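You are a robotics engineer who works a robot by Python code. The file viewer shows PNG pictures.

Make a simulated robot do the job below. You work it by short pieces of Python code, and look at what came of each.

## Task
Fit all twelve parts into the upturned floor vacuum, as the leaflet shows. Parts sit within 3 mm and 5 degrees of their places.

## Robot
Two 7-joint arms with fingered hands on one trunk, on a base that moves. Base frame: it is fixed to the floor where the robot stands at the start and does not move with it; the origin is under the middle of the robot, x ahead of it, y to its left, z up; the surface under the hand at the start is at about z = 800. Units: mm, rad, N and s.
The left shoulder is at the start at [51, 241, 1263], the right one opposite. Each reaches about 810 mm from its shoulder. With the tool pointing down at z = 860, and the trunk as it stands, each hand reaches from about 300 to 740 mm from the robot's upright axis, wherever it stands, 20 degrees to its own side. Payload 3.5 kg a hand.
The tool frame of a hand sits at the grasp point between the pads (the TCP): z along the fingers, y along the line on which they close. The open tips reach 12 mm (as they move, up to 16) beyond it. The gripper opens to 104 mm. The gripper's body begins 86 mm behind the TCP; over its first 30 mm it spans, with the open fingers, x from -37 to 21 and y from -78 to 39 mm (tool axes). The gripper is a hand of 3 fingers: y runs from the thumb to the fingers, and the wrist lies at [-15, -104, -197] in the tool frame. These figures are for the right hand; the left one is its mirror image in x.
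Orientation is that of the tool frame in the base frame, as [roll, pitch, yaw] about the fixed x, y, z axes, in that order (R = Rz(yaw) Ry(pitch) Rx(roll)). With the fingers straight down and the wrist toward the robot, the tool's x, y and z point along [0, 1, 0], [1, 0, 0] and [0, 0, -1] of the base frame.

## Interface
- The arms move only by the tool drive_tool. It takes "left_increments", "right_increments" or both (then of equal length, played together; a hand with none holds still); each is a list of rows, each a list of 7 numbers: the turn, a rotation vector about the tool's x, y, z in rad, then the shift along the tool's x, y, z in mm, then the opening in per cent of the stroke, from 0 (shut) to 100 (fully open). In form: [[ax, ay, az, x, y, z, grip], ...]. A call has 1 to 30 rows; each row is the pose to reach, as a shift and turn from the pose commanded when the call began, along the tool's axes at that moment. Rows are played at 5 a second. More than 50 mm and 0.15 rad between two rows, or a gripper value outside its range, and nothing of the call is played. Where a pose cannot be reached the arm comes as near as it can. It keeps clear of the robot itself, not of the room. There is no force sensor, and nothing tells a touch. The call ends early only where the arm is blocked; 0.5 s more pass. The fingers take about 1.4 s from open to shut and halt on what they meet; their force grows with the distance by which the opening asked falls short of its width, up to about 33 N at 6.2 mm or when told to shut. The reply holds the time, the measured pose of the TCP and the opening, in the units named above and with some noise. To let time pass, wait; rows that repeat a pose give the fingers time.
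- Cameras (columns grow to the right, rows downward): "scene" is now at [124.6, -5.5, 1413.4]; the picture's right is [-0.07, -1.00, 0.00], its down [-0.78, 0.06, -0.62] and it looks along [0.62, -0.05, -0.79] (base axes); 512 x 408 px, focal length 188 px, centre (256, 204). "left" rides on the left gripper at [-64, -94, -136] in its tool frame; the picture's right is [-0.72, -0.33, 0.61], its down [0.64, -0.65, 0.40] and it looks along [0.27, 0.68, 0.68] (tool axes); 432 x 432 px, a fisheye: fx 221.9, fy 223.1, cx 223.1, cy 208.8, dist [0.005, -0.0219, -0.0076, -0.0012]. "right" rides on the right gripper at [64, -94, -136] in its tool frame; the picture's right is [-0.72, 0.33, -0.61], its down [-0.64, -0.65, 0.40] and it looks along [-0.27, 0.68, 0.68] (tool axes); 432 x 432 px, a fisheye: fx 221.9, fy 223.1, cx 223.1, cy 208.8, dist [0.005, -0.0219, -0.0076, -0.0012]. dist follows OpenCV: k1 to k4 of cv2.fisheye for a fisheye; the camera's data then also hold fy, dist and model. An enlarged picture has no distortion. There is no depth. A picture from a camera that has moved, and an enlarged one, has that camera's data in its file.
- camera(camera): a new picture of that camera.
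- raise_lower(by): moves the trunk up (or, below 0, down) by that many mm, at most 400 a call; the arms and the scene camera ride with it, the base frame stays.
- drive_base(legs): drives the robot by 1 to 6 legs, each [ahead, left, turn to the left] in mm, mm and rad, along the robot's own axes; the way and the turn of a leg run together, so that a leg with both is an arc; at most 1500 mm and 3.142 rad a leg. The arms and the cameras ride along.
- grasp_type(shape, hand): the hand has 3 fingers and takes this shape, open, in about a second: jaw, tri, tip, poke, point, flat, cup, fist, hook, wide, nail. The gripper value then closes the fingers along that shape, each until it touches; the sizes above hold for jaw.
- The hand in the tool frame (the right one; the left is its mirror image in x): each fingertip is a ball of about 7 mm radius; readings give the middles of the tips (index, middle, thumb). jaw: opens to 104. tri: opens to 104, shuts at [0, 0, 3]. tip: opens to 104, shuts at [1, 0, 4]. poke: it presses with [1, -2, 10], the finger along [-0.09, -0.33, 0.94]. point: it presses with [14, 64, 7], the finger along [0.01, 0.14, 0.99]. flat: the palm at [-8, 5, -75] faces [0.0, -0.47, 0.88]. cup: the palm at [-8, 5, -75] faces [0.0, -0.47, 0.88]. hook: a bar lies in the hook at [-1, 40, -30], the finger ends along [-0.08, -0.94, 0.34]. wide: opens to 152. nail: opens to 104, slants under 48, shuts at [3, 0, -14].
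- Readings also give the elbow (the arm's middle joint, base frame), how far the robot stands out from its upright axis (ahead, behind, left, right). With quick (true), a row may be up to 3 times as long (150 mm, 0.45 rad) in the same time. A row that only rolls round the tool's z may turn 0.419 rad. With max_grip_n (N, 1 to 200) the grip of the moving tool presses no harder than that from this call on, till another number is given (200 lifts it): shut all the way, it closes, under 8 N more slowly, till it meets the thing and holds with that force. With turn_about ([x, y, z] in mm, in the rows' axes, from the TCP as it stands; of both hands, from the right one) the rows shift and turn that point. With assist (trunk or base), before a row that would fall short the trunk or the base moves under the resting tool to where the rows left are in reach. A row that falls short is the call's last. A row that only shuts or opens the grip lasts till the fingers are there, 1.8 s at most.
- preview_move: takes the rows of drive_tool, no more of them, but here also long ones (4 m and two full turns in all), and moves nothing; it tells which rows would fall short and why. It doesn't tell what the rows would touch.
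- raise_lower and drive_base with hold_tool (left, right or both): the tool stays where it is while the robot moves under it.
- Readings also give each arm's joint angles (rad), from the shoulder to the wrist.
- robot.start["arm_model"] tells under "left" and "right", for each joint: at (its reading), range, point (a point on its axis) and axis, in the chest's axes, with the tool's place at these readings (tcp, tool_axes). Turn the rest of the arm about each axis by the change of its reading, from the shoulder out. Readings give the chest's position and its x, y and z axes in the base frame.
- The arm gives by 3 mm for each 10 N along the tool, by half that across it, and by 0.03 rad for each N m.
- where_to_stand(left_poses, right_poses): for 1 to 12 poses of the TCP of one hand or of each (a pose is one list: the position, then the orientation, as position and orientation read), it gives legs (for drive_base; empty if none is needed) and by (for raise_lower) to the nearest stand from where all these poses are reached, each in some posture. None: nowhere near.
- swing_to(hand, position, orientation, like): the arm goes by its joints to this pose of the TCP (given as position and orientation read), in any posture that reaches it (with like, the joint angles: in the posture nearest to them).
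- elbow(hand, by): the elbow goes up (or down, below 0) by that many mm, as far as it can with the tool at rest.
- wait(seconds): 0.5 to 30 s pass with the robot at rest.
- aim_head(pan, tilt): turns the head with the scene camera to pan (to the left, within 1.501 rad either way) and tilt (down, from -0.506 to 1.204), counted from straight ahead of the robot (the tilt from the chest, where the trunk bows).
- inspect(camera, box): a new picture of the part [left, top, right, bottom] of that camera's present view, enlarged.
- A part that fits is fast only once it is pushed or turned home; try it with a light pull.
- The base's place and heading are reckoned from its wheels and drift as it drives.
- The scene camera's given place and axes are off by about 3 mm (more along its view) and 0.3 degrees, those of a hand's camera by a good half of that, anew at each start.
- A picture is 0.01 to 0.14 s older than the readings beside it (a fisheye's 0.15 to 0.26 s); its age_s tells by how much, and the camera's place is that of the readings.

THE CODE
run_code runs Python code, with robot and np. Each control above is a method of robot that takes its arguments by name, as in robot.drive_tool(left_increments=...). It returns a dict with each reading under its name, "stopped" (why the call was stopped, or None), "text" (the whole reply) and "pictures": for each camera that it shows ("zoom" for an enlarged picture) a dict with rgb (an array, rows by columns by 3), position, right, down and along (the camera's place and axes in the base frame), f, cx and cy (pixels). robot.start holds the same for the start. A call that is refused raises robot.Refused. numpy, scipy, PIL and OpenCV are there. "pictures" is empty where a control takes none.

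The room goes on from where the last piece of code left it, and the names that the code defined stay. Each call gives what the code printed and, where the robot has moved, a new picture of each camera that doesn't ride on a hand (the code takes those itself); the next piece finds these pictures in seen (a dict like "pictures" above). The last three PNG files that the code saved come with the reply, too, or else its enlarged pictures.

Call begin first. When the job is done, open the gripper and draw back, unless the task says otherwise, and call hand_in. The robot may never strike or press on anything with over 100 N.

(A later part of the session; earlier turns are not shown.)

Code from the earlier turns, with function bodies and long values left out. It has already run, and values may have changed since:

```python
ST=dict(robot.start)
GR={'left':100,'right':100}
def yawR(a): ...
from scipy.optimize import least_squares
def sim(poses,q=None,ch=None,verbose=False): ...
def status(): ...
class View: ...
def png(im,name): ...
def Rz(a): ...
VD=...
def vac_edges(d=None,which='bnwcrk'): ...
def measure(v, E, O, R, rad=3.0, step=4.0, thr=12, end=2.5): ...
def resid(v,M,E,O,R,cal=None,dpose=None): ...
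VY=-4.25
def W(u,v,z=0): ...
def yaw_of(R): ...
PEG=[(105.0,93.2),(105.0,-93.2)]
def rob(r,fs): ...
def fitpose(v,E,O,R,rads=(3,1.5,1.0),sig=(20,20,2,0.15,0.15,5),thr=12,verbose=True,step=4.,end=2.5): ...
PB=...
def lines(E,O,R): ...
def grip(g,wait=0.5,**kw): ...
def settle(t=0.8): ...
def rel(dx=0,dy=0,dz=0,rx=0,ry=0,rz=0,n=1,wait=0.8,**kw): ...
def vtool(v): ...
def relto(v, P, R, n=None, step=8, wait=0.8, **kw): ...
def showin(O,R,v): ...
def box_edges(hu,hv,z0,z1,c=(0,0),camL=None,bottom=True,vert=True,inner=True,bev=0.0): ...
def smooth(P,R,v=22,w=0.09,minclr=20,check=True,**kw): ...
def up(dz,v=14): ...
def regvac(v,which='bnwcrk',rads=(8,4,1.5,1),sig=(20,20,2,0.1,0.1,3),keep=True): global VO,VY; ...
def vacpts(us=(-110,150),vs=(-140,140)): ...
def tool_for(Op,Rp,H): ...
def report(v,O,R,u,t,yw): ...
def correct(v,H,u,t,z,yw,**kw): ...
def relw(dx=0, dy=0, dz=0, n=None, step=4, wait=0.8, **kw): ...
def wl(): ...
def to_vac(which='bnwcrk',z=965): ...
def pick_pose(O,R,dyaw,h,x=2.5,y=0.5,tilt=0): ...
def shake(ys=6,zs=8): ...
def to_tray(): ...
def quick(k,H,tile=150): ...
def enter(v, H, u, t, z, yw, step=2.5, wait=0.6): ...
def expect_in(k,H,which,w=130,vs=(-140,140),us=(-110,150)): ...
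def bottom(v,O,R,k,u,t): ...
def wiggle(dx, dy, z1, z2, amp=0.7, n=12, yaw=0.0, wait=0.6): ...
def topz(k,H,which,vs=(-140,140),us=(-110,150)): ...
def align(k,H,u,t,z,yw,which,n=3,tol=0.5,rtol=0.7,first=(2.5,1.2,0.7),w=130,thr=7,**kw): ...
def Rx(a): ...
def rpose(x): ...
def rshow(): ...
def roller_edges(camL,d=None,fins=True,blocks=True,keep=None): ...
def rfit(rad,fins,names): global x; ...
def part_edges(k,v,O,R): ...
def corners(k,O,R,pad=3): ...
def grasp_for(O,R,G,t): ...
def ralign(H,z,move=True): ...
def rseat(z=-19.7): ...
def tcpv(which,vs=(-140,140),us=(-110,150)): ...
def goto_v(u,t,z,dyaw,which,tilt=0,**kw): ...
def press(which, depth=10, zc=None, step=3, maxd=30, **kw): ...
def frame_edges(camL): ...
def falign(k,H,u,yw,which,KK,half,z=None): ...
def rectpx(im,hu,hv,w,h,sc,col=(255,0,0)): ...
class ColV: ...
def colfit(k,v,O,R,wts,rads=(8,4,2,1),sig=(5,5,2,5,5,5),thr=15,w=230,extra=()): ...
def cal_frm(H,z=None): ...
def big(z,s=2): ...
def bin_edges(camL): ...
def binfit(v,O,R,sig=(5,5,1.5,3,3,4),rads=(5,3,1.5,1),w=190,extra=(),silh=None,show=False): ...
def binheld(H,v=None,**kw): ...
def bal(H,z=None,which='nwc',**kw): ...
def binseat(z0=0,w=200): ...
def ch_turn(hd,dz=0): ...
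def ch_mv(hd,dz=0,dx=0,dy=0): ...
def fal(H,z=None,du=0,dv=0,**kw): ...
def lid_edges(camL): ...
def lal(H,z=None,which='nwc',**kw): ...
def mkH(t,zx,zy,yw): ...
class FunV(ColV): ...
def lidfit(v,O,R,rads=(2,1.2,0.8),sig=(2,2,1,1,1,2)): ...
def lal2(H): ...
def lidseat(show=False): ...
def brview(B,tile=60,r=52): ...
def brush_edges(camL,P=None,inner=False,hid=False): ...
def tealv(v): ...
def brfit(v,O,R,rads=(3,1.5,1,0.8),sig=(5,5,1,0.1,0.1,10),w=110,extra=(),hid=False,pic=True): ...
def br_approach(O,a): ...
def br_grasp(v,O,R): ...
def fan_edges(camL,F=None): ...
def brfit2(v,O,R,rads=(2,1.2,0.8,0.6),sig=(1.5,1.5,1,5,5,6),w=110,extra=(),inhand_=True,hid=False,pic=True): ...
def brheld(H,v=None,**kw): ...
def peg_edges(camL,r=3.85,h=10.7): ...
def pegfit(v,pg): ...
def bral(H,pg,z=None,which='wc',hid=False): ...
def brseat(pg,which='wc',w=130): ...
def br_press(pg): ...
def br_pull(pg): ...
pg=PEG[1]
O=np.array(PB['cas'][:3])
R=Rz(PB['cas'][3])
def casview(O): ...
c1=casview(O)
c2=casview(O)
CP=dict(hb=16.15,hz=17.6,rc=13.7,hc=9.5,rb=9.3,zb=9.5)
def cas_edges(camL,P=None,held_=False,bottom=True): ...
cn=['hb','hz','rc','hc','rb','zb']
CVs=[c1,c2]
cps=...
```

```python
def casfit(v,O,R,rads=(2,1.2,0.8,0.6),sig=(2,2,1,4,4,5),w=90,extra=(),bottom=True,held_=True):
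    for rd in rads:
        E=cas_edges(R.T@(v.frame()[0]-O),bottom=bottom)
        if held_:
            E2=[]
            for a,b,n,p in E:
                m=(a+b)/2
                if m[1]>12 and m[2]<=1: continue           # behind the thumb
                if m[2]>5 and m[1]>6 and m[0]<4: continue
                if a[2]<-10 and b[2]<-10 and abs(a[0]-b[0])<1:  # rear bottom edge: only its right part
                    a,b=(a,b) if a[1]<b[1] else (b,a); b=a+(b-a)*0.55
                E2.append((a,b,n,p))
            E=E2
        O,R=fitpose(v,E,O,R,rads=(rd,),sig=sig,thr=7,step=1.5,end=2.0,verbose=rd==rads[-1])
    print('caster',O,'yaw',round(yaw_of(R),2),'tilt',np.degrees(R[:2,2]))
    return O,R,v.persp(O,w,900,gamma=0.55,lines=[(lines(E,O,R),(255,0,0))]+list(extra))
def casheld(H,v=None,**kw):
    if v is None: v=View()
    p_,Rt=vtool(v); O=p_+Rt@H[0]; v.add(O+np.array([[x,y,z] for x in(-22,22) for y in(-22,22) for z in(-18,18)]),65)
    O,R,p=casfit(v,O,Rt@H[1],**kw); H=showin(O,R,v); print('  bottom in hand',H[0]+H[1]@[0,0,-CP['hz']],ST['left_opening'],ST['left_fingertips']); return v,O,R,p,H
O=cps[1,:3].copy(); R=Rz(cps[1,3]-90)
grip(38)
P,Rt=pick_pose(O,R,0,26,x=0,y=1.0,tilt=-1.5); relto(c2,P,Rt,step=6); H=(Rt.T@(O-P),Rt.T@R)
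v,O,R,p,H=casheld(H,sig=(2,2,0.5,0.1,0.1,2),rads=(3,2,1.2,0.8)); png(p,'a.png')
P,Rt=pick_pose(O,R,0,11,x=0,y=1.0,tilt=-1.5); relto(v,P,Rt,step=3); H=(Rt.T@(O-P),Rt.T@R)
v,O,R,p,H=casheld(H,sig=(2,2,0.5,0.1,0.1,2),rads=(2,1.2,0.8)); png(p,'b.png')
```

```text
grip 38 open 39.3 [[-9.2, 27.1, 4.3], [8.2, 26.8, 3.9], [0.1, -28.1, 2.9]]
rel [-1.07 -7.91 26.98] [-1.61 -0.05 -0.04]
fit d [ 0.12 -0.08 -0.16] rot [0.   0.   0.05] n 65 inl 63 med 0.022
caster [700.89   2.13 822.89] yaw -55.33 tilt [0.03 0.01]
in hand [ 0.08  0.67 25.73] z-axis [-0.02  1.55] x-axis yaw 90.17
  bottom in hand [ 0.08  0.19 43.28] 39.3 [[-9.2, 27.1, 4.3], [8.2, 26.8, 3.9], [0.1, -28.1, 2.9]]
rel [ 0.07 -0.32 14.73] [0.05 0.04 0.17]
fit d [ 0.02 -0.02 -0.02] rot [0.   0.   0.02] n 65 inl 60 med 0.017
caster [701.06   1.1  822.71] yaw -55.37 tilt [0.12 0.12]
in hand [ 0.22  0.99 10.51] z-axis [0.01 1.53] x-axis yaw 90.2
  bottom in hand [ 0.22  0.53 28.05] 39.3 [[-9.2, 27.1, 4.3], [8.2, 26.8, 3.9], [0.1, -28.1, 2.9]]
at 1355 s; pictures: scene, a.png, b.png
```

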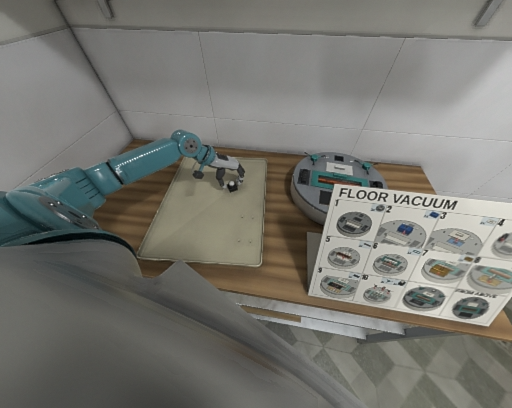

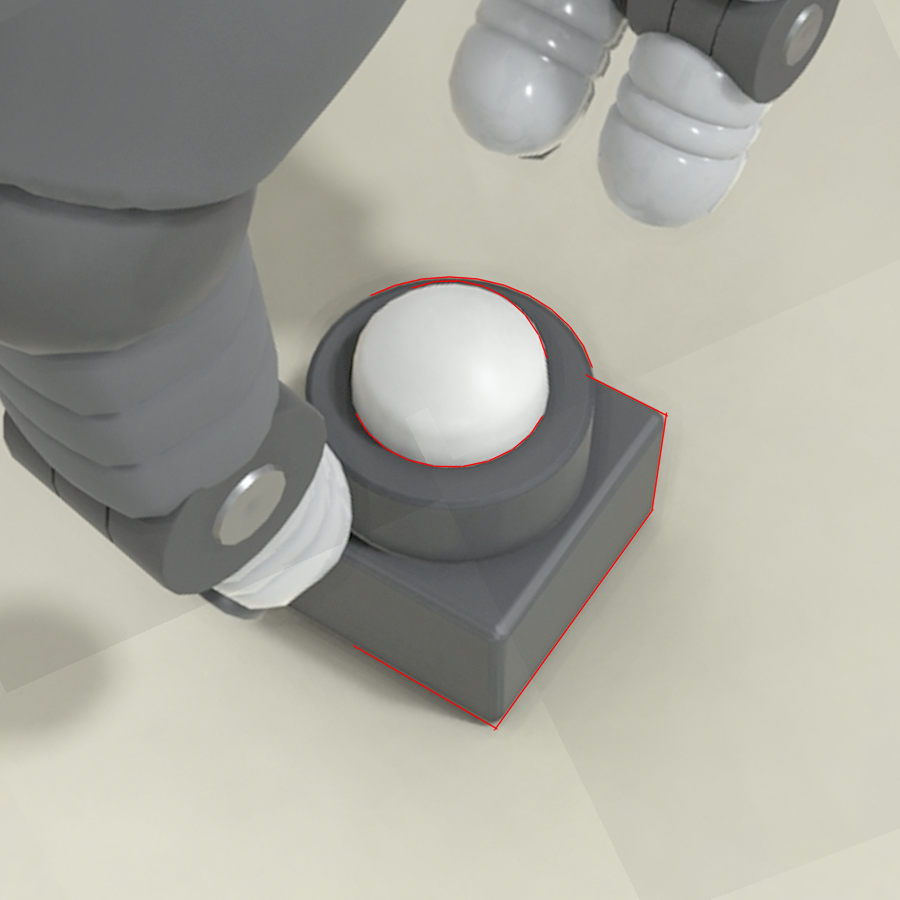

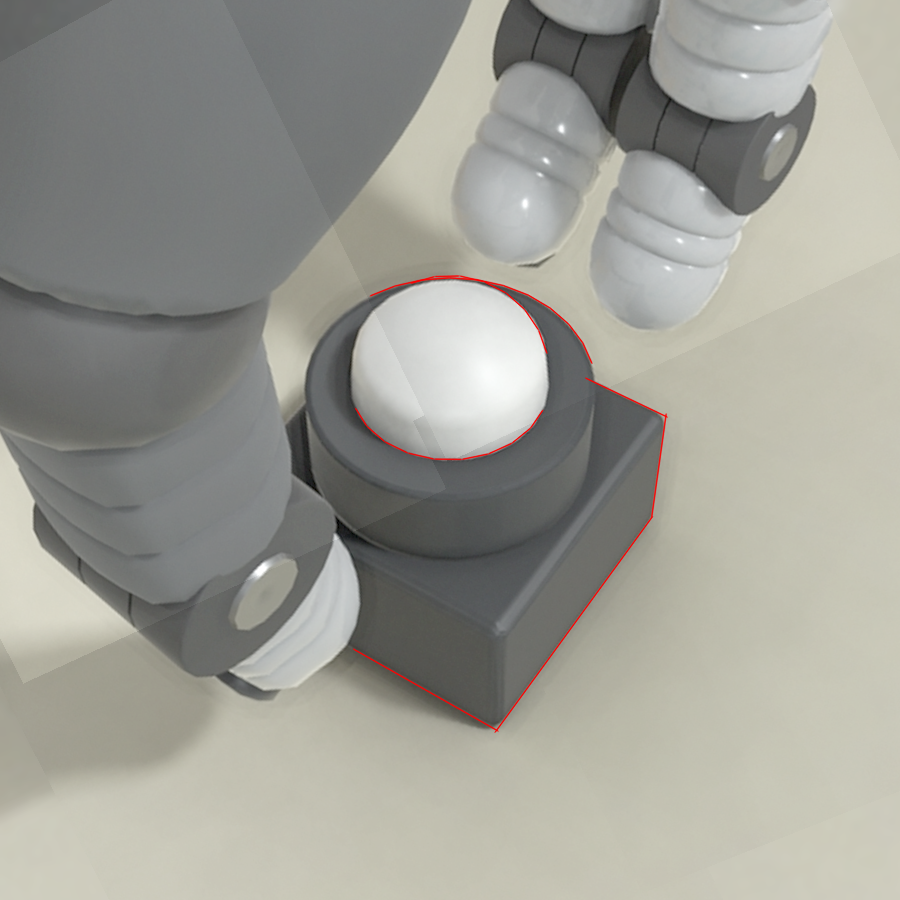

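```python
rel(dz=-0.3,wait=0.5)
grip(12,wait=1.0,max_grip_n=7)
v,O,R,p,H=casheld(H); png(p,'a.png')
rel(dz=-6,n=3,wait=1.0); v,O,R,p,H=casheld(H); shake(ys=3,zs=4)
v,O,R,p,H=casheld(H); png(p,'b.png')
```

```text
grip 12 open 23.7 [[-8.6, 17.4, 3.5], [8.2, 18.1, 3.0], [0.1, -18.8, 1.4]]
fit d [ 0.33 -0.2  -0.44] rot [-0.16 -0.01 -0.02] n 63 inl 57 med 0.015
caster [701.     0.67 825.21] yaw -54.66 tilt [ 0.45 -0.73]
in hand [0.17 1.63 9.85] z-axis [-0.13  2.37] x-axis yaw 89.66
  bottom in hand [ 0.21  0.9  27.38] 23.7 [[-8.6, 17.4, 3.5], [8.2, 18.1, 3.0], [0.1, -18.8, 1.4]]
fit d [ 0.01 -0.01 -0.02] rot [0.   0.   0.01] n 71 inl 68 med 0.024
caster [702.66   0.75 828.02] yaw -54.85 tilt [ 0.35 -0.23]
in hand [ 0.69  2.61 11.33] z-axis [0.05 1.96] x-axis yaw 89.73
  bottom in hand [ 0.68  2.01 28.87] 23.7 [[-8.6, 17.4, 3.5], [8.2, 18.1, 3.0], [0.1, -18.8, 1.4]]
fit d [ 0.01 -0.   -0.01] rot [0.01 0.01 0.  ] n 72 inl 67 med 0.022
caster [702.52   0.46 828.09] yaw -54.1 tilt [-0.08  0.82]
in hand [ 0.44  2.89 11.68] z-axis [0.3  0.86] x-axis yaw 88.99
  bottom in hand [ 0.35  2.63 29.23] 21.6 [[-8.6, 17.4, 3.5], [8.2, 18.1, 3.0], [0.9, -18.8, 3.6]]
at 1366 s; pictures: scene, a.png, b.png
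```

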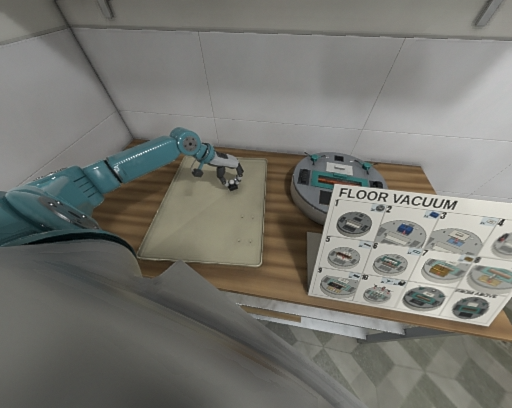

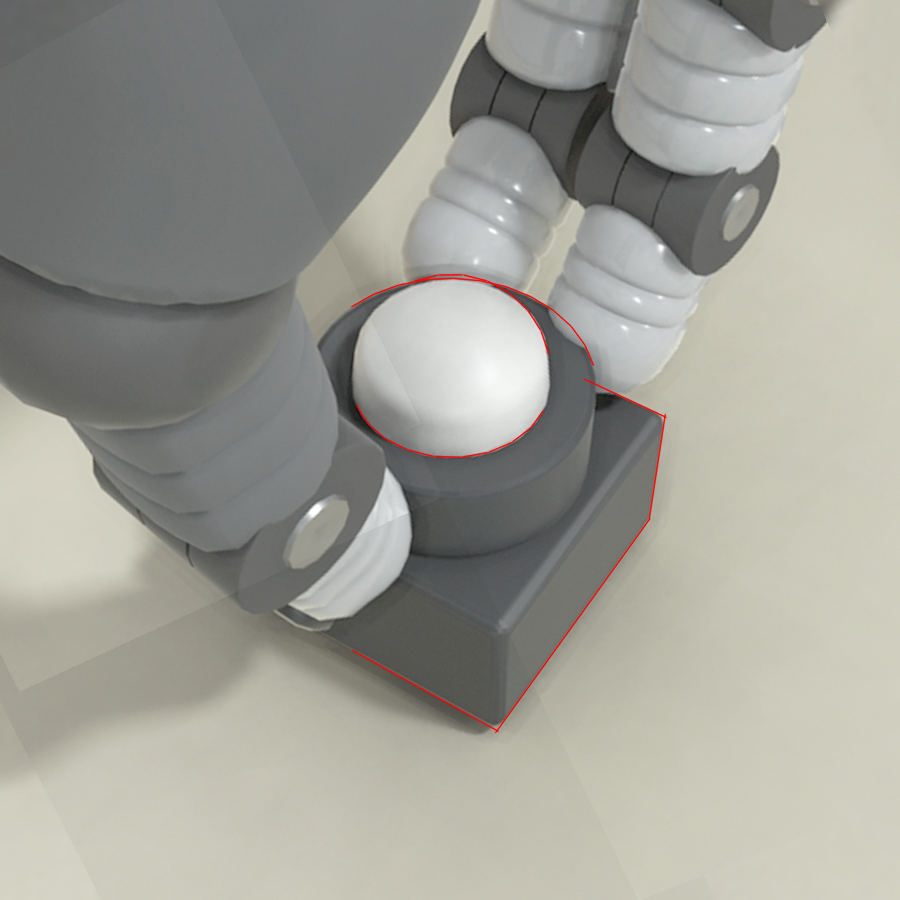

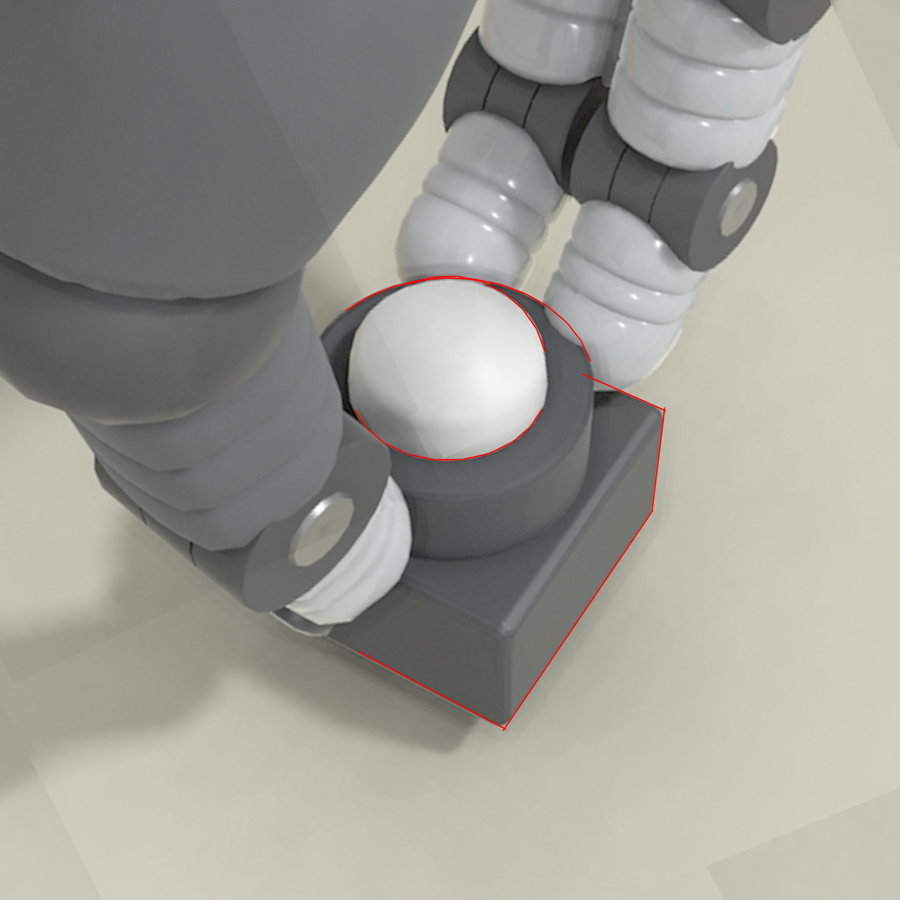

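```python
settle(4); v,O,R,p,H=casheld(H)
up(125,v=20); v,O,R,p,H=casheld(H)
v=to_vac('wc',z=965); v,O,R,p,H=casheld(H); png(p,'a.png')
UC=(VD['cu0']+VD['cu1'])/2
P0=(np.array([790,-330,965.]),tool_for(W(UC,0,80),Rz(VY),H)[1]); P1=tool_for(W(UC,0,75),Rz(VY),H); P2=tool_for(W(UC,0,0),Rz(VY),H)
print(UC,sim([P0,P1,P2],verbose=True))
```

```text
fit d [ 0.   -0.   -0.01] rot [ 0.01 -0.    0.01] n 70 inl 69 med 0.029
caster [702.43   0.48 828.25] yaw -54.08 tilt [-0.09  0.72]
in hand [ 0.38  2.82 11.52] z-axis [0.24 0.94] x-axis yaw 88.97
  bottom in hand [ 0.31  2.54 29.06] 21.6 [[-8.6, 17.4, 3.5], [8.2, 18.1, 3.0], [0.9, -18.8, 3.6]]
TCP [699.3   1.4 965. ] yaw -55.16 tilt [ 0.86 -1.33] open 21.6 | q [ 0.53  1.24 -0.21  1.81  1.46 -1.17 -0.22] elb [431.0, 268.5, 1096.1] clr [293.74 148.93 203.64]
fit d [-0.02  0.    0.03] rot [ 0.03 -0.    0.01] n 71 inl 67 med 0.009
caster [701.15  -1.08 954.73] yaw -54.7 tilt [-0.02  0.28]
in hand [ 0.37  2.41 10.91] z-axis [0.04 1.28] x-axis yaw 89.55
  bottom in hand [ 0.36  2.02 28.45] 21.6 [[-8.6, 17.4, 3.5], [8.2, 18.1, 3.0], [0.9, -18.8, 3.6]]
TCP [617.7 157.8 965.6] yaw -15.34 tilt [-0.14  0.04] open 21.6 | q [-0.41  0.92  0.95  2.2   1.1  -1.47  0.22] elb [294.6, 299.5, 1029.4] clr [370.4  151.8  261.48]
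base [81.6, -146.7, -1.036] None
TCP [ 698.3 -193.2  966. ] yaw -49.32 tilt [-0.1   0.11] open 21.7 | q [-0.41  0.92  0.95  2.2   1.1  -1.47  0.22] elb [506.2, 103.9, 1033.1] clr [113.54 152.35 198.89]
fit d [-1.18  2.36 -0.51] rot [ 0.06 -0.03  0.1 ] n 117 inl 111 med 0.046
vac [ 724.69 -370.15  873.47] -5.44
fit d [ 0.01 -0.   -0.01] rot [0.03 0.02 0.04] n 56 inl 50 med 0.018
caster [ 699.89 -195.08  954.03] yaw -47.68 tilt [ 1.08 -0.97]
in hand [ 0.32  2.89 11.35] z-axis [0.18 1.27] x-axis yaw 88.37
  bottom in hand [ 0.26  2.5  28.9 ] 21.7 [[-8.6, 17.4, 3.5], [8.2, 18.1, 3.0], [-0.3, -18.1, 2.5]]
  [ 790. -330.  965.] [-0.56  2.09  0.31  1.75  1.14 -1.01  1.67] elb [ 612.57  -61.26 1283.17] [123.64 149.65  87.5 ]
  [ 857.64 -383.07  960.27] [-0.87  2.28  0.47  1.27  1.41 -0.84  1.42] elb [ 614.37 -138.85 1267.78] [176.21 144.93  19.83]
  [ 857.64 -383.07  885.27] [-1.07  2.32  0.46  1.21  1.33 -0.71  1.56] elb [ 618.   -161.58 1231.77] [145.06  69.93  19.82]
136.725 (array([-1.07,  2.32,  0.46,  1.21,  1.33, -0.71,  1.56]), array([85.41, 69.93, 19.82,  0.08]), np.float64(0.2485380357259044))
at 1380 s; pictures: scene, a.png
```

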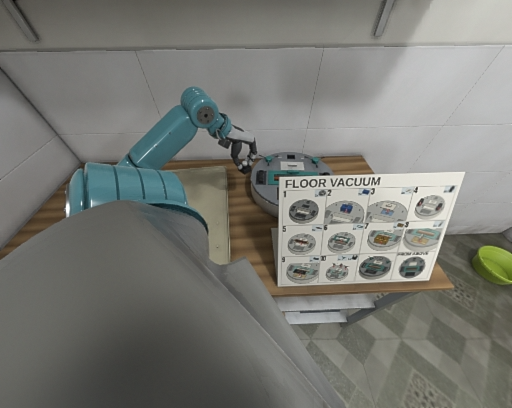

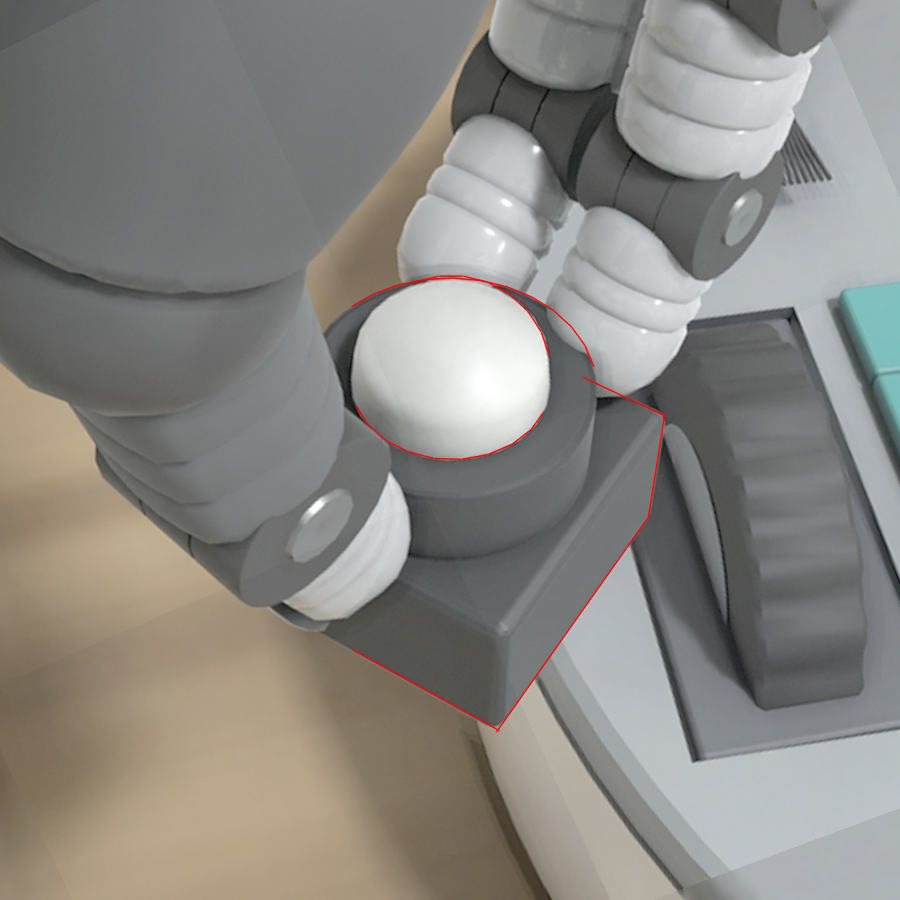

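```python
path=[(np.array([780,-330,965.]),yawR(-62)),(np.array([835,-380,965.]),yawR(-50)),(np.array([835,-380,965.]),P1[1]),P1,P2]
print(sim(path,verbose=True))
```

```text
[ 780. -330.  965.] [-0.38  1.83  0.24  1.63  1.71 -0.62  0.12] elb [ 611.35    2.76 1240.53] [139.07 151.   125.57]
  [ 835. -380.  965.] [-0.75  2.11  0.4   1.31  1.91 -0.51  0.26] elb [ 619.9   -84.16 1264.06] [184.86 151.    63.09]
  [ 835. -380.  965.] [-0.71  2.52  0.04  1.4   1.64 -0.6   1.55] elb [ 582.86 -175.72 1320.72] [163.93 149.66  42.47]
  [ 857.64 -383.07  960.27] [-0.79  2.49  0.09  1.27  1.71 -0.61  1.43] elb [ 591.34 -178.69 1301.75] [178.63 144.93  19.82]
  [ 857.64 -383.07  885.27] [-1.    2.53  0.08  1.21  1.62 -0.48  1.6 ] elb [ 596.84 -205.37 1258.86] [142.1   69.93  19.82]
(array([-1.  ,  2.53,  0.08,  1.21,  1.62, -0.48,  1.6 ]), array([105.62,  69.93,  19.82,   0.03]), np.float64(0.06997471123028269))
at 1380 s; pictures: none, as the robot has not moved
```

```python
smooth([760,-330,962],-66); smooth([830,-385,962],-55); smooth([830,-385,962],P1[1]); 
v=View(vacpts(),tile=130); regvac(v,'wc',rads=(4,1.5,1))
smooth(*tool_for(W(UC,0,55),Rz(VY),H),minclr=20); settle()
def cal_(H,z=None,which='wc',du=0,dv=0,**kw):
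    v=View(); v.add(vacpts(us=(-40,155)),120); v.add(vacpts(us=(115,158),vs=(-22,22)),60); Ov,Rv=regvac(v,which,rads=(2.5,1.2,0.8))
    v,O,R,p,H=casheld(H,v=v,extra=[(lines(vac_edges(which='c'),Ov,Rv),(0,255,0))],**kw); e,er=report(v,O,R,UC,0,0)
    eb=Rv.T@(O+R@[0,0,-CP['hz']]-Ov)-[UC,0,0]; print('    bottom',eb,'TCP z',(vtool(v)[0]-Ov)[2])
    if z is not None: correct(v,H,UC+du,dv,z,0,wait=0.6)
    return v,p,H,eb
v,p,H,eb=cal_(H,w=140); png(p,'a.png'); png(v.persp(W(70,0,0),330,1000,gamma=0.8,lines=[(lines(vac_edges(which='wc'),*v.vac),(0,255,0))]),'b.png')
```

```text
TCP [ 759.7 -329.7  963.6] yaw -66.05 tilt [-0.06  0.14] open 21.8 | q [-0.31  1.79  0.21  1.7   1.68 -0.65  0.09] elb [609.6, 14.6, 1230.9] clr [121.87 147.65 148.96]
TCP [ 829.9 -386.2  960.4] yaw -55.05 tilt [-0.26  0.07] open 21.8 | q [-0.79  2.09  0.46  1.29  1.99 -0.53  0.09] elb [623.3, -85.7, 1256.6] clr [180.88 144.34  73.17]
TCP [ 830.9 -384.7  962.3] yaw -6.98 tilt [ 1.53 -0.07] open 21.8 | q [-0.75  2.35  0.3   1.42  1.41 -0.81  1.57] elb [602.7, -143.2, 1290.0] clr [156.99 146.07  47.59]
fit d [ 2.07 -3.82 -0.31] rot [-0.03 -0.02  0.58] n 117 inl 117 med 0.036
vac [ 726.76 -373.97  873.67] -4.86
TCP [ 858.8 -385.4  937.9] yaw -6.52 tilt [1.42 0.01] open 21.8 | q [-0.89  2.36  0.35  1.25  1.47 -0.74  1.48] elb [610.1, -159.5, 1271.2] clr [167.77 122.95  19.96]
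fit d [-0.4   1.25 -0.97] rot [-0.05 -0.05 -0.6 ] n 94 inl 94 med 0.067
vac [ 726.36 -372.71  873.02] -5.46
fit d [-0.02 -0.01  0.03] rot [ 0.   -0.01  0.01] n 56 inl 52 med 0.023
caster [ 861.73 -385.74  927.34] yaw -6.06 tilt [-0.2 -0.1]
in hand [ 0.86  3.11 11.48] z-axis [-0.05  1.36] x-axis yaw 89.57
  bottom in hand [ 0.88  2.7  29.03] 21.8 [[-8.6, 17.4, 3.5], [8.8, 17.9, 3.4], [1.3, -17.9, 3.5]]
>>> part offset (u,v) and top height [-0.67 -0.12 54.19] rot [ 0.17 -0.14 -0.6 ]
    bottom [-0.63 -0.07 36.64] TCP z 65.71312288377635
at 1389 s; pictures: scene, a.png, b.png
```

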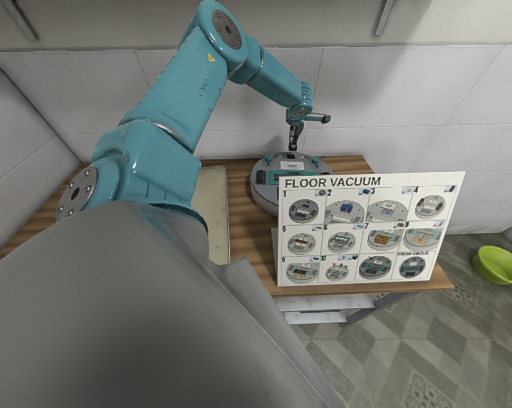

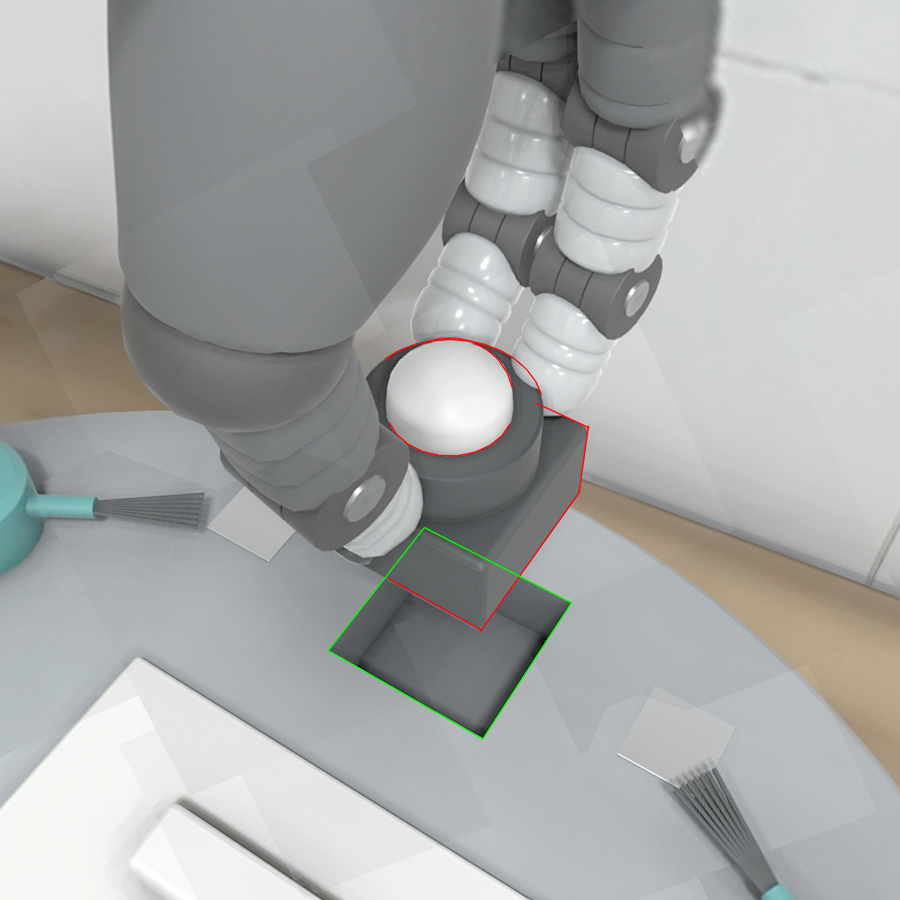

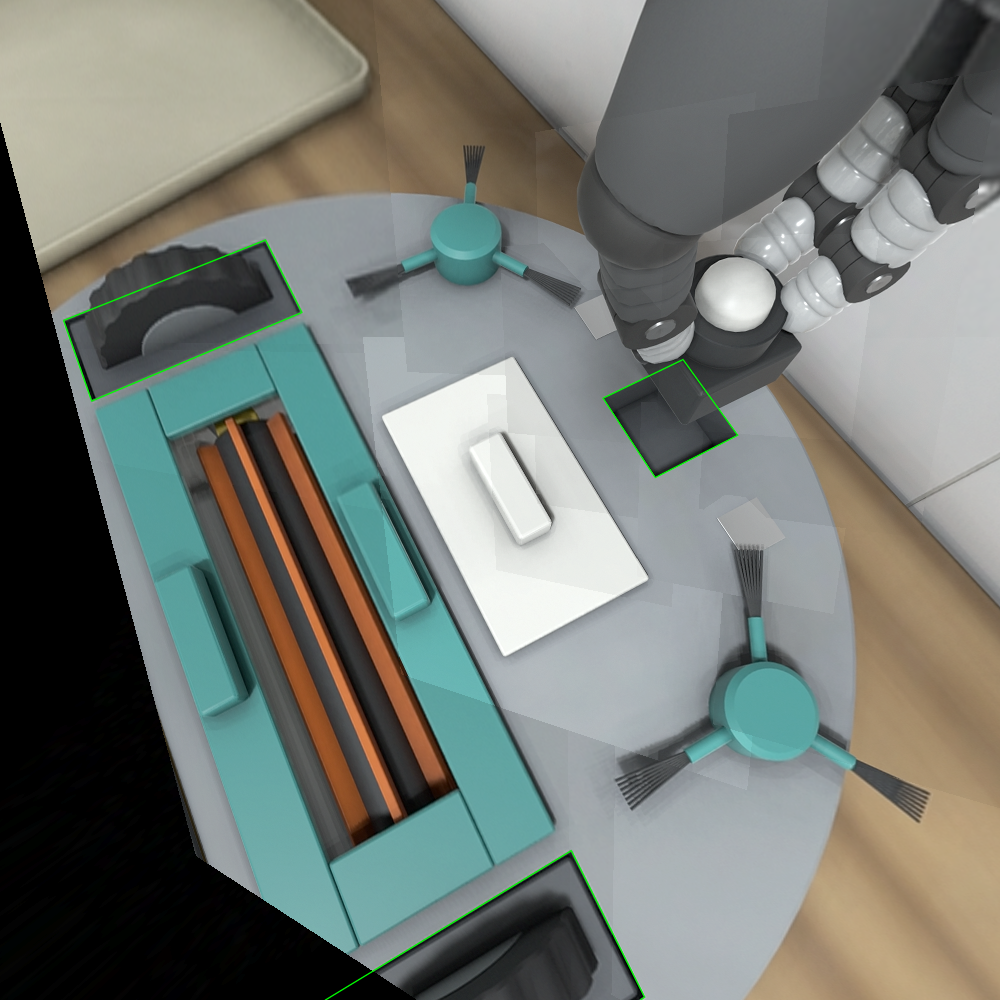

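```python
print(robot.preview_move(left_increments=[[0,0,0,0,0,z,GR['left']] for z in(20,40,55,64)])['text'][:400])
KC=dict(sig=(0.7,0.7,0.3,1.5,1.5,2),rads=(1.2,0.8,0.6))
correct(v,H,UC,0,22,0,wait=0.6,step=5); status()
v,p,H,eb=cal_(H,**KC); png(p,'a.png')
```

```text
every row is in reach
left fingertips at the last pose, as now bent (base frame): [[878.0, -396.0, 872.0], [880.0, -378.0, 873.0], [843.0, -382.0, 872.0]]
rel [ 0.06 -0.13 32.19] [ 0.14 -0.16 -0.6 ]
TCP [ 859.1 -386.8  907.3] yaw -5.95 tilt [1.49 0.13] open 22.7 | q [-0.98  2.38  0.35  1.22  1.44 -0.7   1.55] elb [610.6, -169.8, 1252.2] clr [152.55  91.73  18.36]
fit d [-0.08  0.2  -0.54] rot [-0.   -0.   -0.07] n 71 inl 71 med 0.045
vac [ 726.28 -372.52  873.45] -5.54
fit d [ 0.01 -0.   -0.01] rot [-0.04  0.01  0.03] n 42 inl 38 med 0.028
caster [ 862.55 -386.52  896.09] yaw -5.38 tilt [-1.    0.53]
in hand [ 0.45  2.81 11.59] z-axis [0.59 0.48] x-axis yaw 89.34
  bottom in hand [ 0.27  2.66 29.14] 22.7 [[-8.6, 17.4, 3.5], [7.7, 17.7, 3.3], [-0.3, -18.6, 2.7]]
>>> part offset (u,v) and top height [ 0.26 -0.79 22.64] rot [-0.43 -1.04  0.16]
    bottom [ 0.58 -0.92  5.09] TCP z 34.15758672738025
at 1391 s; pictures: scene, a.png
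```

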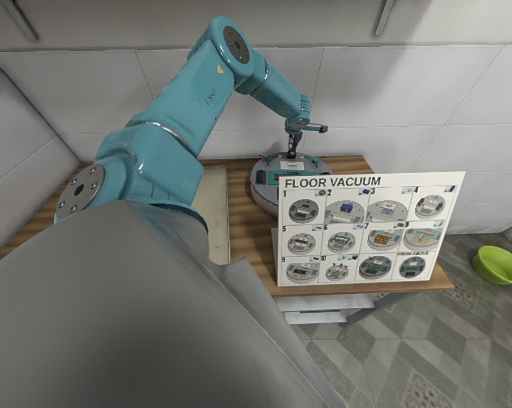

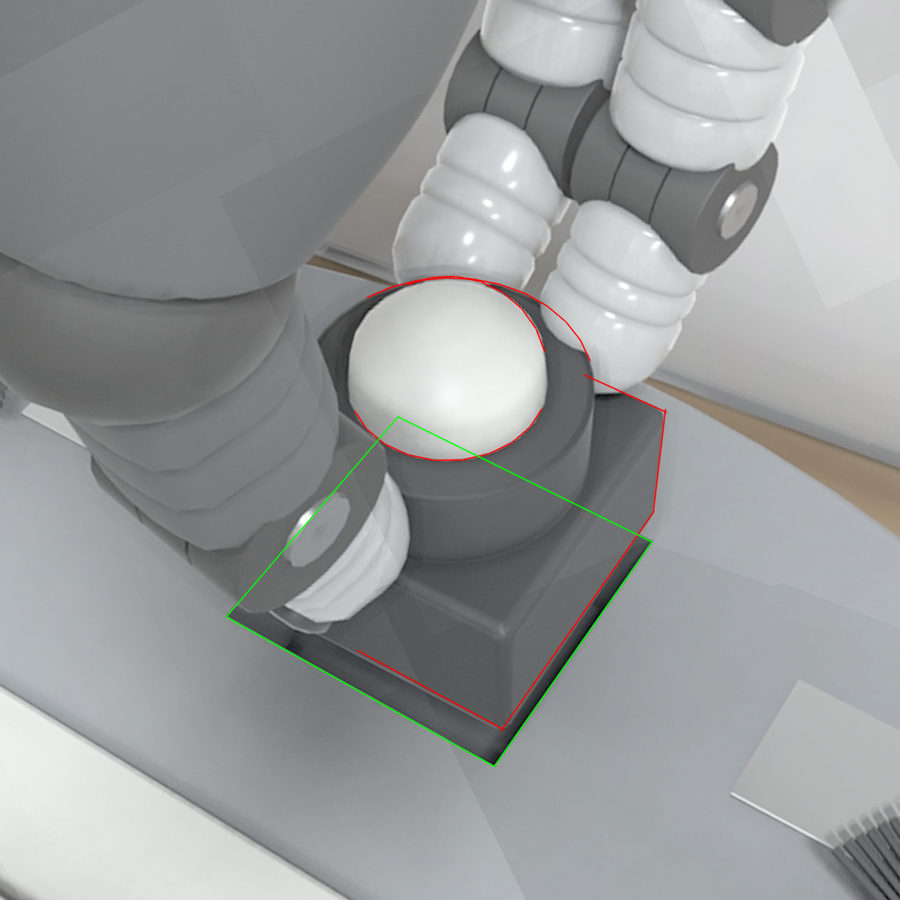

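```python
wiggle(-0.5,1.0,4,10,amp=0.6,n=12,yaw=0.6)
v,p,H2,eb=cal_(H,bottom=False,**KC); png(p,'a.png'); status()
```

```text
fit d [ 0.7   1.38 -0.08] rot [-0.01  0.03  0.04] n 65 inl 64 med 0.019
vac [ 726.98 -371.14  873.9 ] -5.5
fit d [0.02 0.01 0.  ] rot [ 0.08 -0.08 -0.08] n 37 inl 32 med 0.03
caster [ 864.41 -384.12  887.96] yaw -6.38 tilt [0.66 0.05]
in hand [ 0.69  3.67 11.5 ] z-axis [0.15 2.13] x-axis yaw 90.19
  bottom in hand [ 0.64  3.02 29.04] 23.5 [[-8.6, 17.4, 3.5], [7.7, 17.7, 3.3], [-0.8, -17.8, 2.3]]
>>> part offset (u,v) and top height [ 1.31  0.25 14.14] rot [-0.1   0.62 -0.88]
    bottom [ 1.12  0.22 -3.41] TCP z 25.464265164452513
TCP [ 860.7 -386.   898.1] yaw -6.29 tilt [ 1.47 -0.05] open 23.5 | q [-1.    2.38  0.35  1.21  1.43 -0.68  1.56] elb [611.8, -170.3, 1247.4] clr [148.75  82.47  18.31]
at 1395 s; pictures: scene, a.png
```

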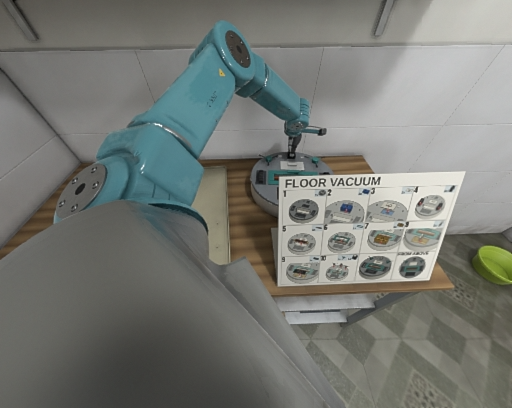

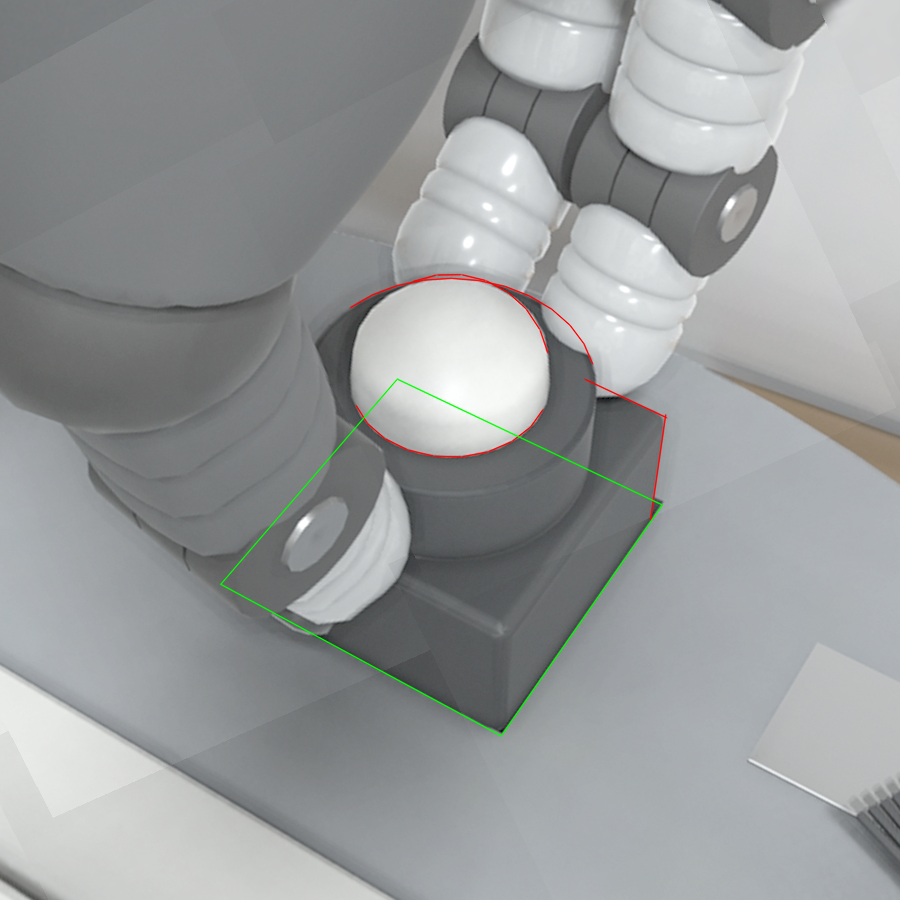

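```python
wiggle(-0.7,0,1,9,amp=0.3,n=12,yaw=0.3)
v,t=tcpv('w',us=(-40,155)); v.add(vacpts(us=(115,158),vs=(-22,22)),60)
png(v.persp(v.vac[0]+v.vac[1]@[UC,0,5],90,900,gamma=0.55,lines=[(lines(vac_edges(which='c'),*v.vac),(0,255,0))]),'a.png'); status()
```

```text
TCP in vac [133.35   0.12  15.66] vac [ 725.73 -370.84] -5.37 24.0 [[-9.3, 18.9, 3.6], [7.7, 17.7, 3.3], [-0.8, -17.8, 2.3]]
TCP [ 858.4 -383.3  889.5] yaw -5.89 tilt [ 1.47 -0.04] open 24.0 | q [-1.03  2.38  0.35  1.2   1.41 -0.67  1.59] elb [613.0, -172.1, 1241.1] clr [144.4   73.37  19.24]
at 1399 s; pictures: scene, a.png
```

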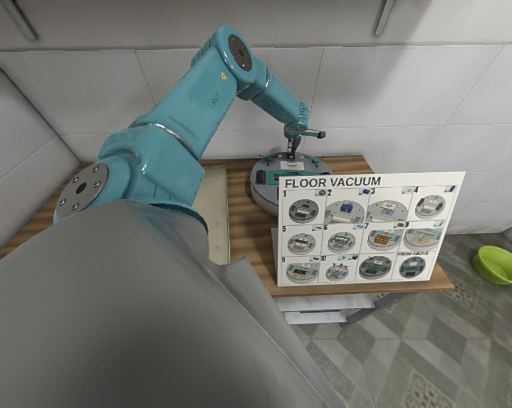

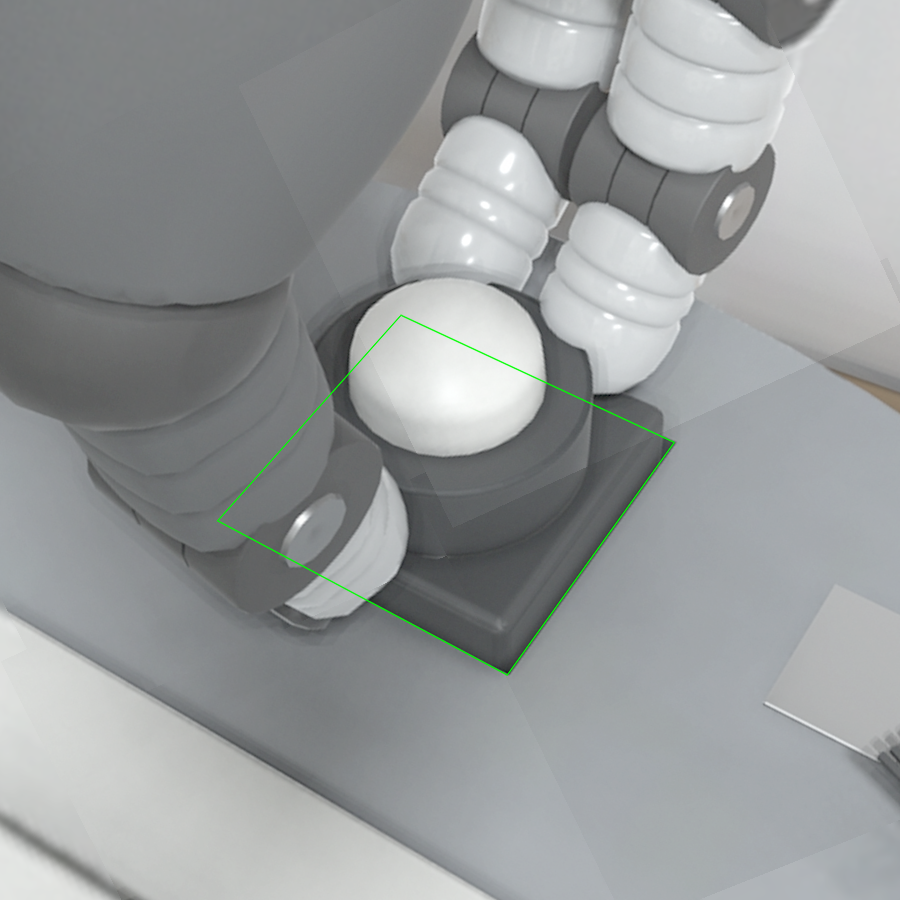

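```python
relw(dz=-5,step=1.2,wait=0.6); v,t=tcpv('w',us=(-40,155))
relw(dz=1.0,wait=0.5); grip(33,wait=0.6); relw(dz=8,step=2,wait=0); relw(dz=16,step=4)
def casseat(w=100):
    v=View(); v.add(vacpts(us=(-40,155)),120); v.add(W(UC,0,0)+np.array([[x,y,z] for x in(-22,22) for y in(-22,22) for z in(0,22)]),60); Ov,Rv=regvac(v,'wc',rads=(1.5,1,0.7))
    O=Ov+Rv@[UC,0,0.3]; R=Rv; E=[e for e in cas_edges(R.T@(v.frame()[0]-O),bottom=False) if e[0][2]>5]
    O,R=fitpose(v,E,O,R,rads=(2,1,0.7),sig=(0.5,0.5,3,0.01,0.01,0.01),thr=7,step=1.5,end=2.0); report(v,O,R,UC,0,0)
    return v,v.persp(O+[0,0,5],w,900,gamma=0.55,lines=[(lines(E,O,R),(255,0,0)),(lines(vac_edges(which='c'),Ov,Rv),(0,255,0))])
v,p=casseat(); png(p,'a.png'); status()
```

```text
TCP in vac [133.36   0.4   11.23] vac [ 726.29 -371.8 ] -5.43 22.7 [[-9.3, 18.9, 3.6], [8.2, 17.6, 4.1], [-0.8, -17.8, 2.3]]
grip 33 open 34.5 [[-9.4, 25.3, 4.2], [8.6, 25.3, 4.1], [0.5, -23.3, 1.6]]
fit d [-0.7  -0.85  0.05] rot [ 0.   -0.01 -0.03] n 73 inl 71 med 0.036
vac [ 726.27 -371.99  874.03] -5.53
fit d [-0.07  0.02 -1.31] rot [ 0. -0.  0.] n 32 inl 31 med 0.02
>>> part offset (u,v) and top height [-0.08  0.01 -1.01] rot [0. 0. 0.]
TCP [ 857.6 -383.6  909. ] yaw -5.78 tilt [ 1.4  -0.14] open 32.1 | q [-0.97  2.37  0.35  1.23  1.43 -0.7   1.55] elb [609.5, -165.4, 1251.3] clr [153.27  92.29  19.52]
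at 1407 s; pictures: scene, a.png
```

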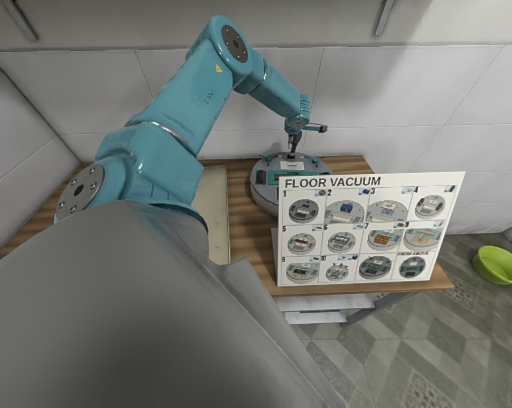

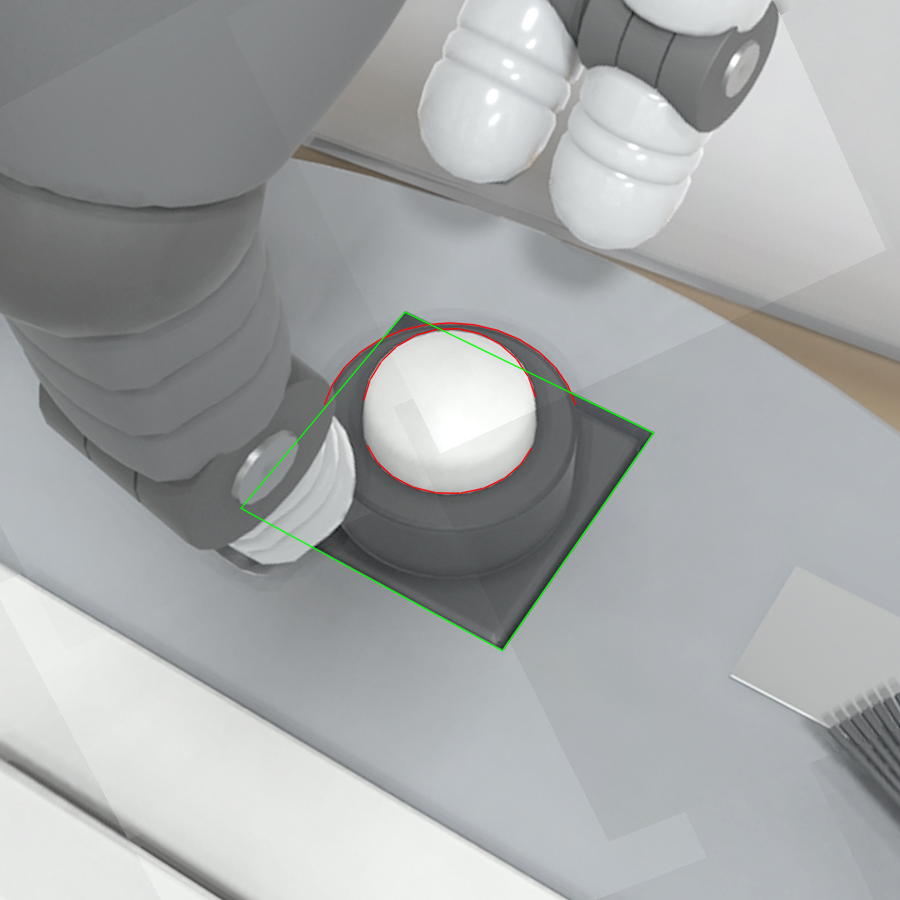

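```python
grip(13,max_grip_n=8)
goto_v(UC-2.3,-0.3,27,0,'wc',step=3,tilt=-1.5)
t=press('w',depth=8,zc=21,maxd=19,us=(-40,155))
relw(dz=6,step=2,wait=0.5); grip(33)
v,t=tcpv('w',us=(-40,155)); relw(dx=UC-2.5-t[0],dy=-0.3-t[1],dz=12.2-t[2],step=3)
grip(12,wait=1.0,max_grip_n=7); v,t=tcpv('w',us=(-40,155))
relw(dz=2.0,step=1,wait=0.8); v,t=tcpv('w',us=(-40,155))
v,p=casseat(); png(p,'a.png')
```

```text
grip 13 open 12.1 [[-7.3, 14.3, 3.3], [8.2, 14.5, 3.6], [0.5, -15.3, 3.5]]
TCP in vac [132.59   0.25  34.97] vac [ 726.15 -372.03] -5.53 12.1 [[-7.3, 14.3, 3.3], [8.2, 14.5, 3.6], [0.5, -15.3, 3.5]]
rel [-0.56  1.64  8.02] [-0.11 -0.1  -0.38]
TCP in vac [134.84  -0.94  27.2 ] vac [ 727.84 -371.86] -5.46 12.1 [[-7.3, 14.3, 3.3], [8.2, 14.5, 3.6], [0.5, -15.3, 3.5]]
cmd 21.0 TCP in vac [134.75  -0.63  22.01] vac [ 726.99 -372.23] -5.35 12.1 [[-7.3, 14.3, 3.3], [8.2, 14.5, 3.6], [0.5, -15.3, 3.5]]
cmd 18.0 TCP in vac [134.69  -1.28  20.57] vac [ 725.42 -372.22] -5.47 12.7 [[-7.3, 14.3, 3.3], [8.6, 14.4, 3.9], [0.5, -15.3, 3.5]]
cmd 15.0 TCP in vac [134.86  -1.62  19.94] vac [ 725.69 -372.16] -5.39 11.8 [[-8.6, 14.2, 4.4], [8.2, 12.2, 3.4], [0.5, -15.3, 3.5]]
cmd 12.0 TCP in vac [135.31  -1.13  19.46] vac [ 726.3  -371.97] -5.41 14.3 [[-8.3, 14.0, 3.9], [7.8, 12.6, 2.9], [0.5, -15.3, 3.5]]
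cmd 10.8 TCP in vac [135.39  -1.58  19.5 ] vac [ 726.07 -372.01] -5.42 11.0 [[-8.3, 14.0, 3.9], [8.8, 13.3, 3.8], [0.5, -15.3, 3.5]]
grip 33 open 33.9 [[-8.3, 23.5, 4.0], [8.7, 23.9, 3.1], [-0.2, -24.6, 2.4]]
TCP in vac [134.38  -0.85  26.2 ] vac [ 727.21 -372.98] -5.44 33.9 [[-8.3, 23.5, 4.0], [8.7, 23.9, 3.1], [-0.2, -24.6, 2.4]]
grip 12 open 24.3 [[-7.8, 18.8, 3.7], [8.6, 19.8, 4.4], [0.2, -19.0, 2.7]]
TCP in vac [134.53  -0.42  11.72] vac [ 725.32 -371.41] -5.42 24.3 [[-7.8, 18.8, 3.7], [8.6, 19.8, 4.4], [0.2, -19.0, 2.7]]
TCP in vac [134.61  -0.08  12.79] vac [ 727.32 -372.18] -5.44 23.9 [[-8.7, 18.3, 4.0], [9.1, 17.9, 3.4], [-0.1, -18.1, 2.6]]
fit d [ 1.07 -0.2   0.04] rot [-0.01  0.01  0.09] n 60 inl 60 med 0.025
vac [ 727.35 -372.18  874.02] -5.44
fit d [ 0.14 -0.03 -0.47] rot [-0. -0.  0.] n 29 inl 23 med 0.088
>>> part offset (u,v) and top height [ 0.14 -0.02 -0.17] rot [0. 0. 0.]
at 1428 s; pictures: scene, a.png
```

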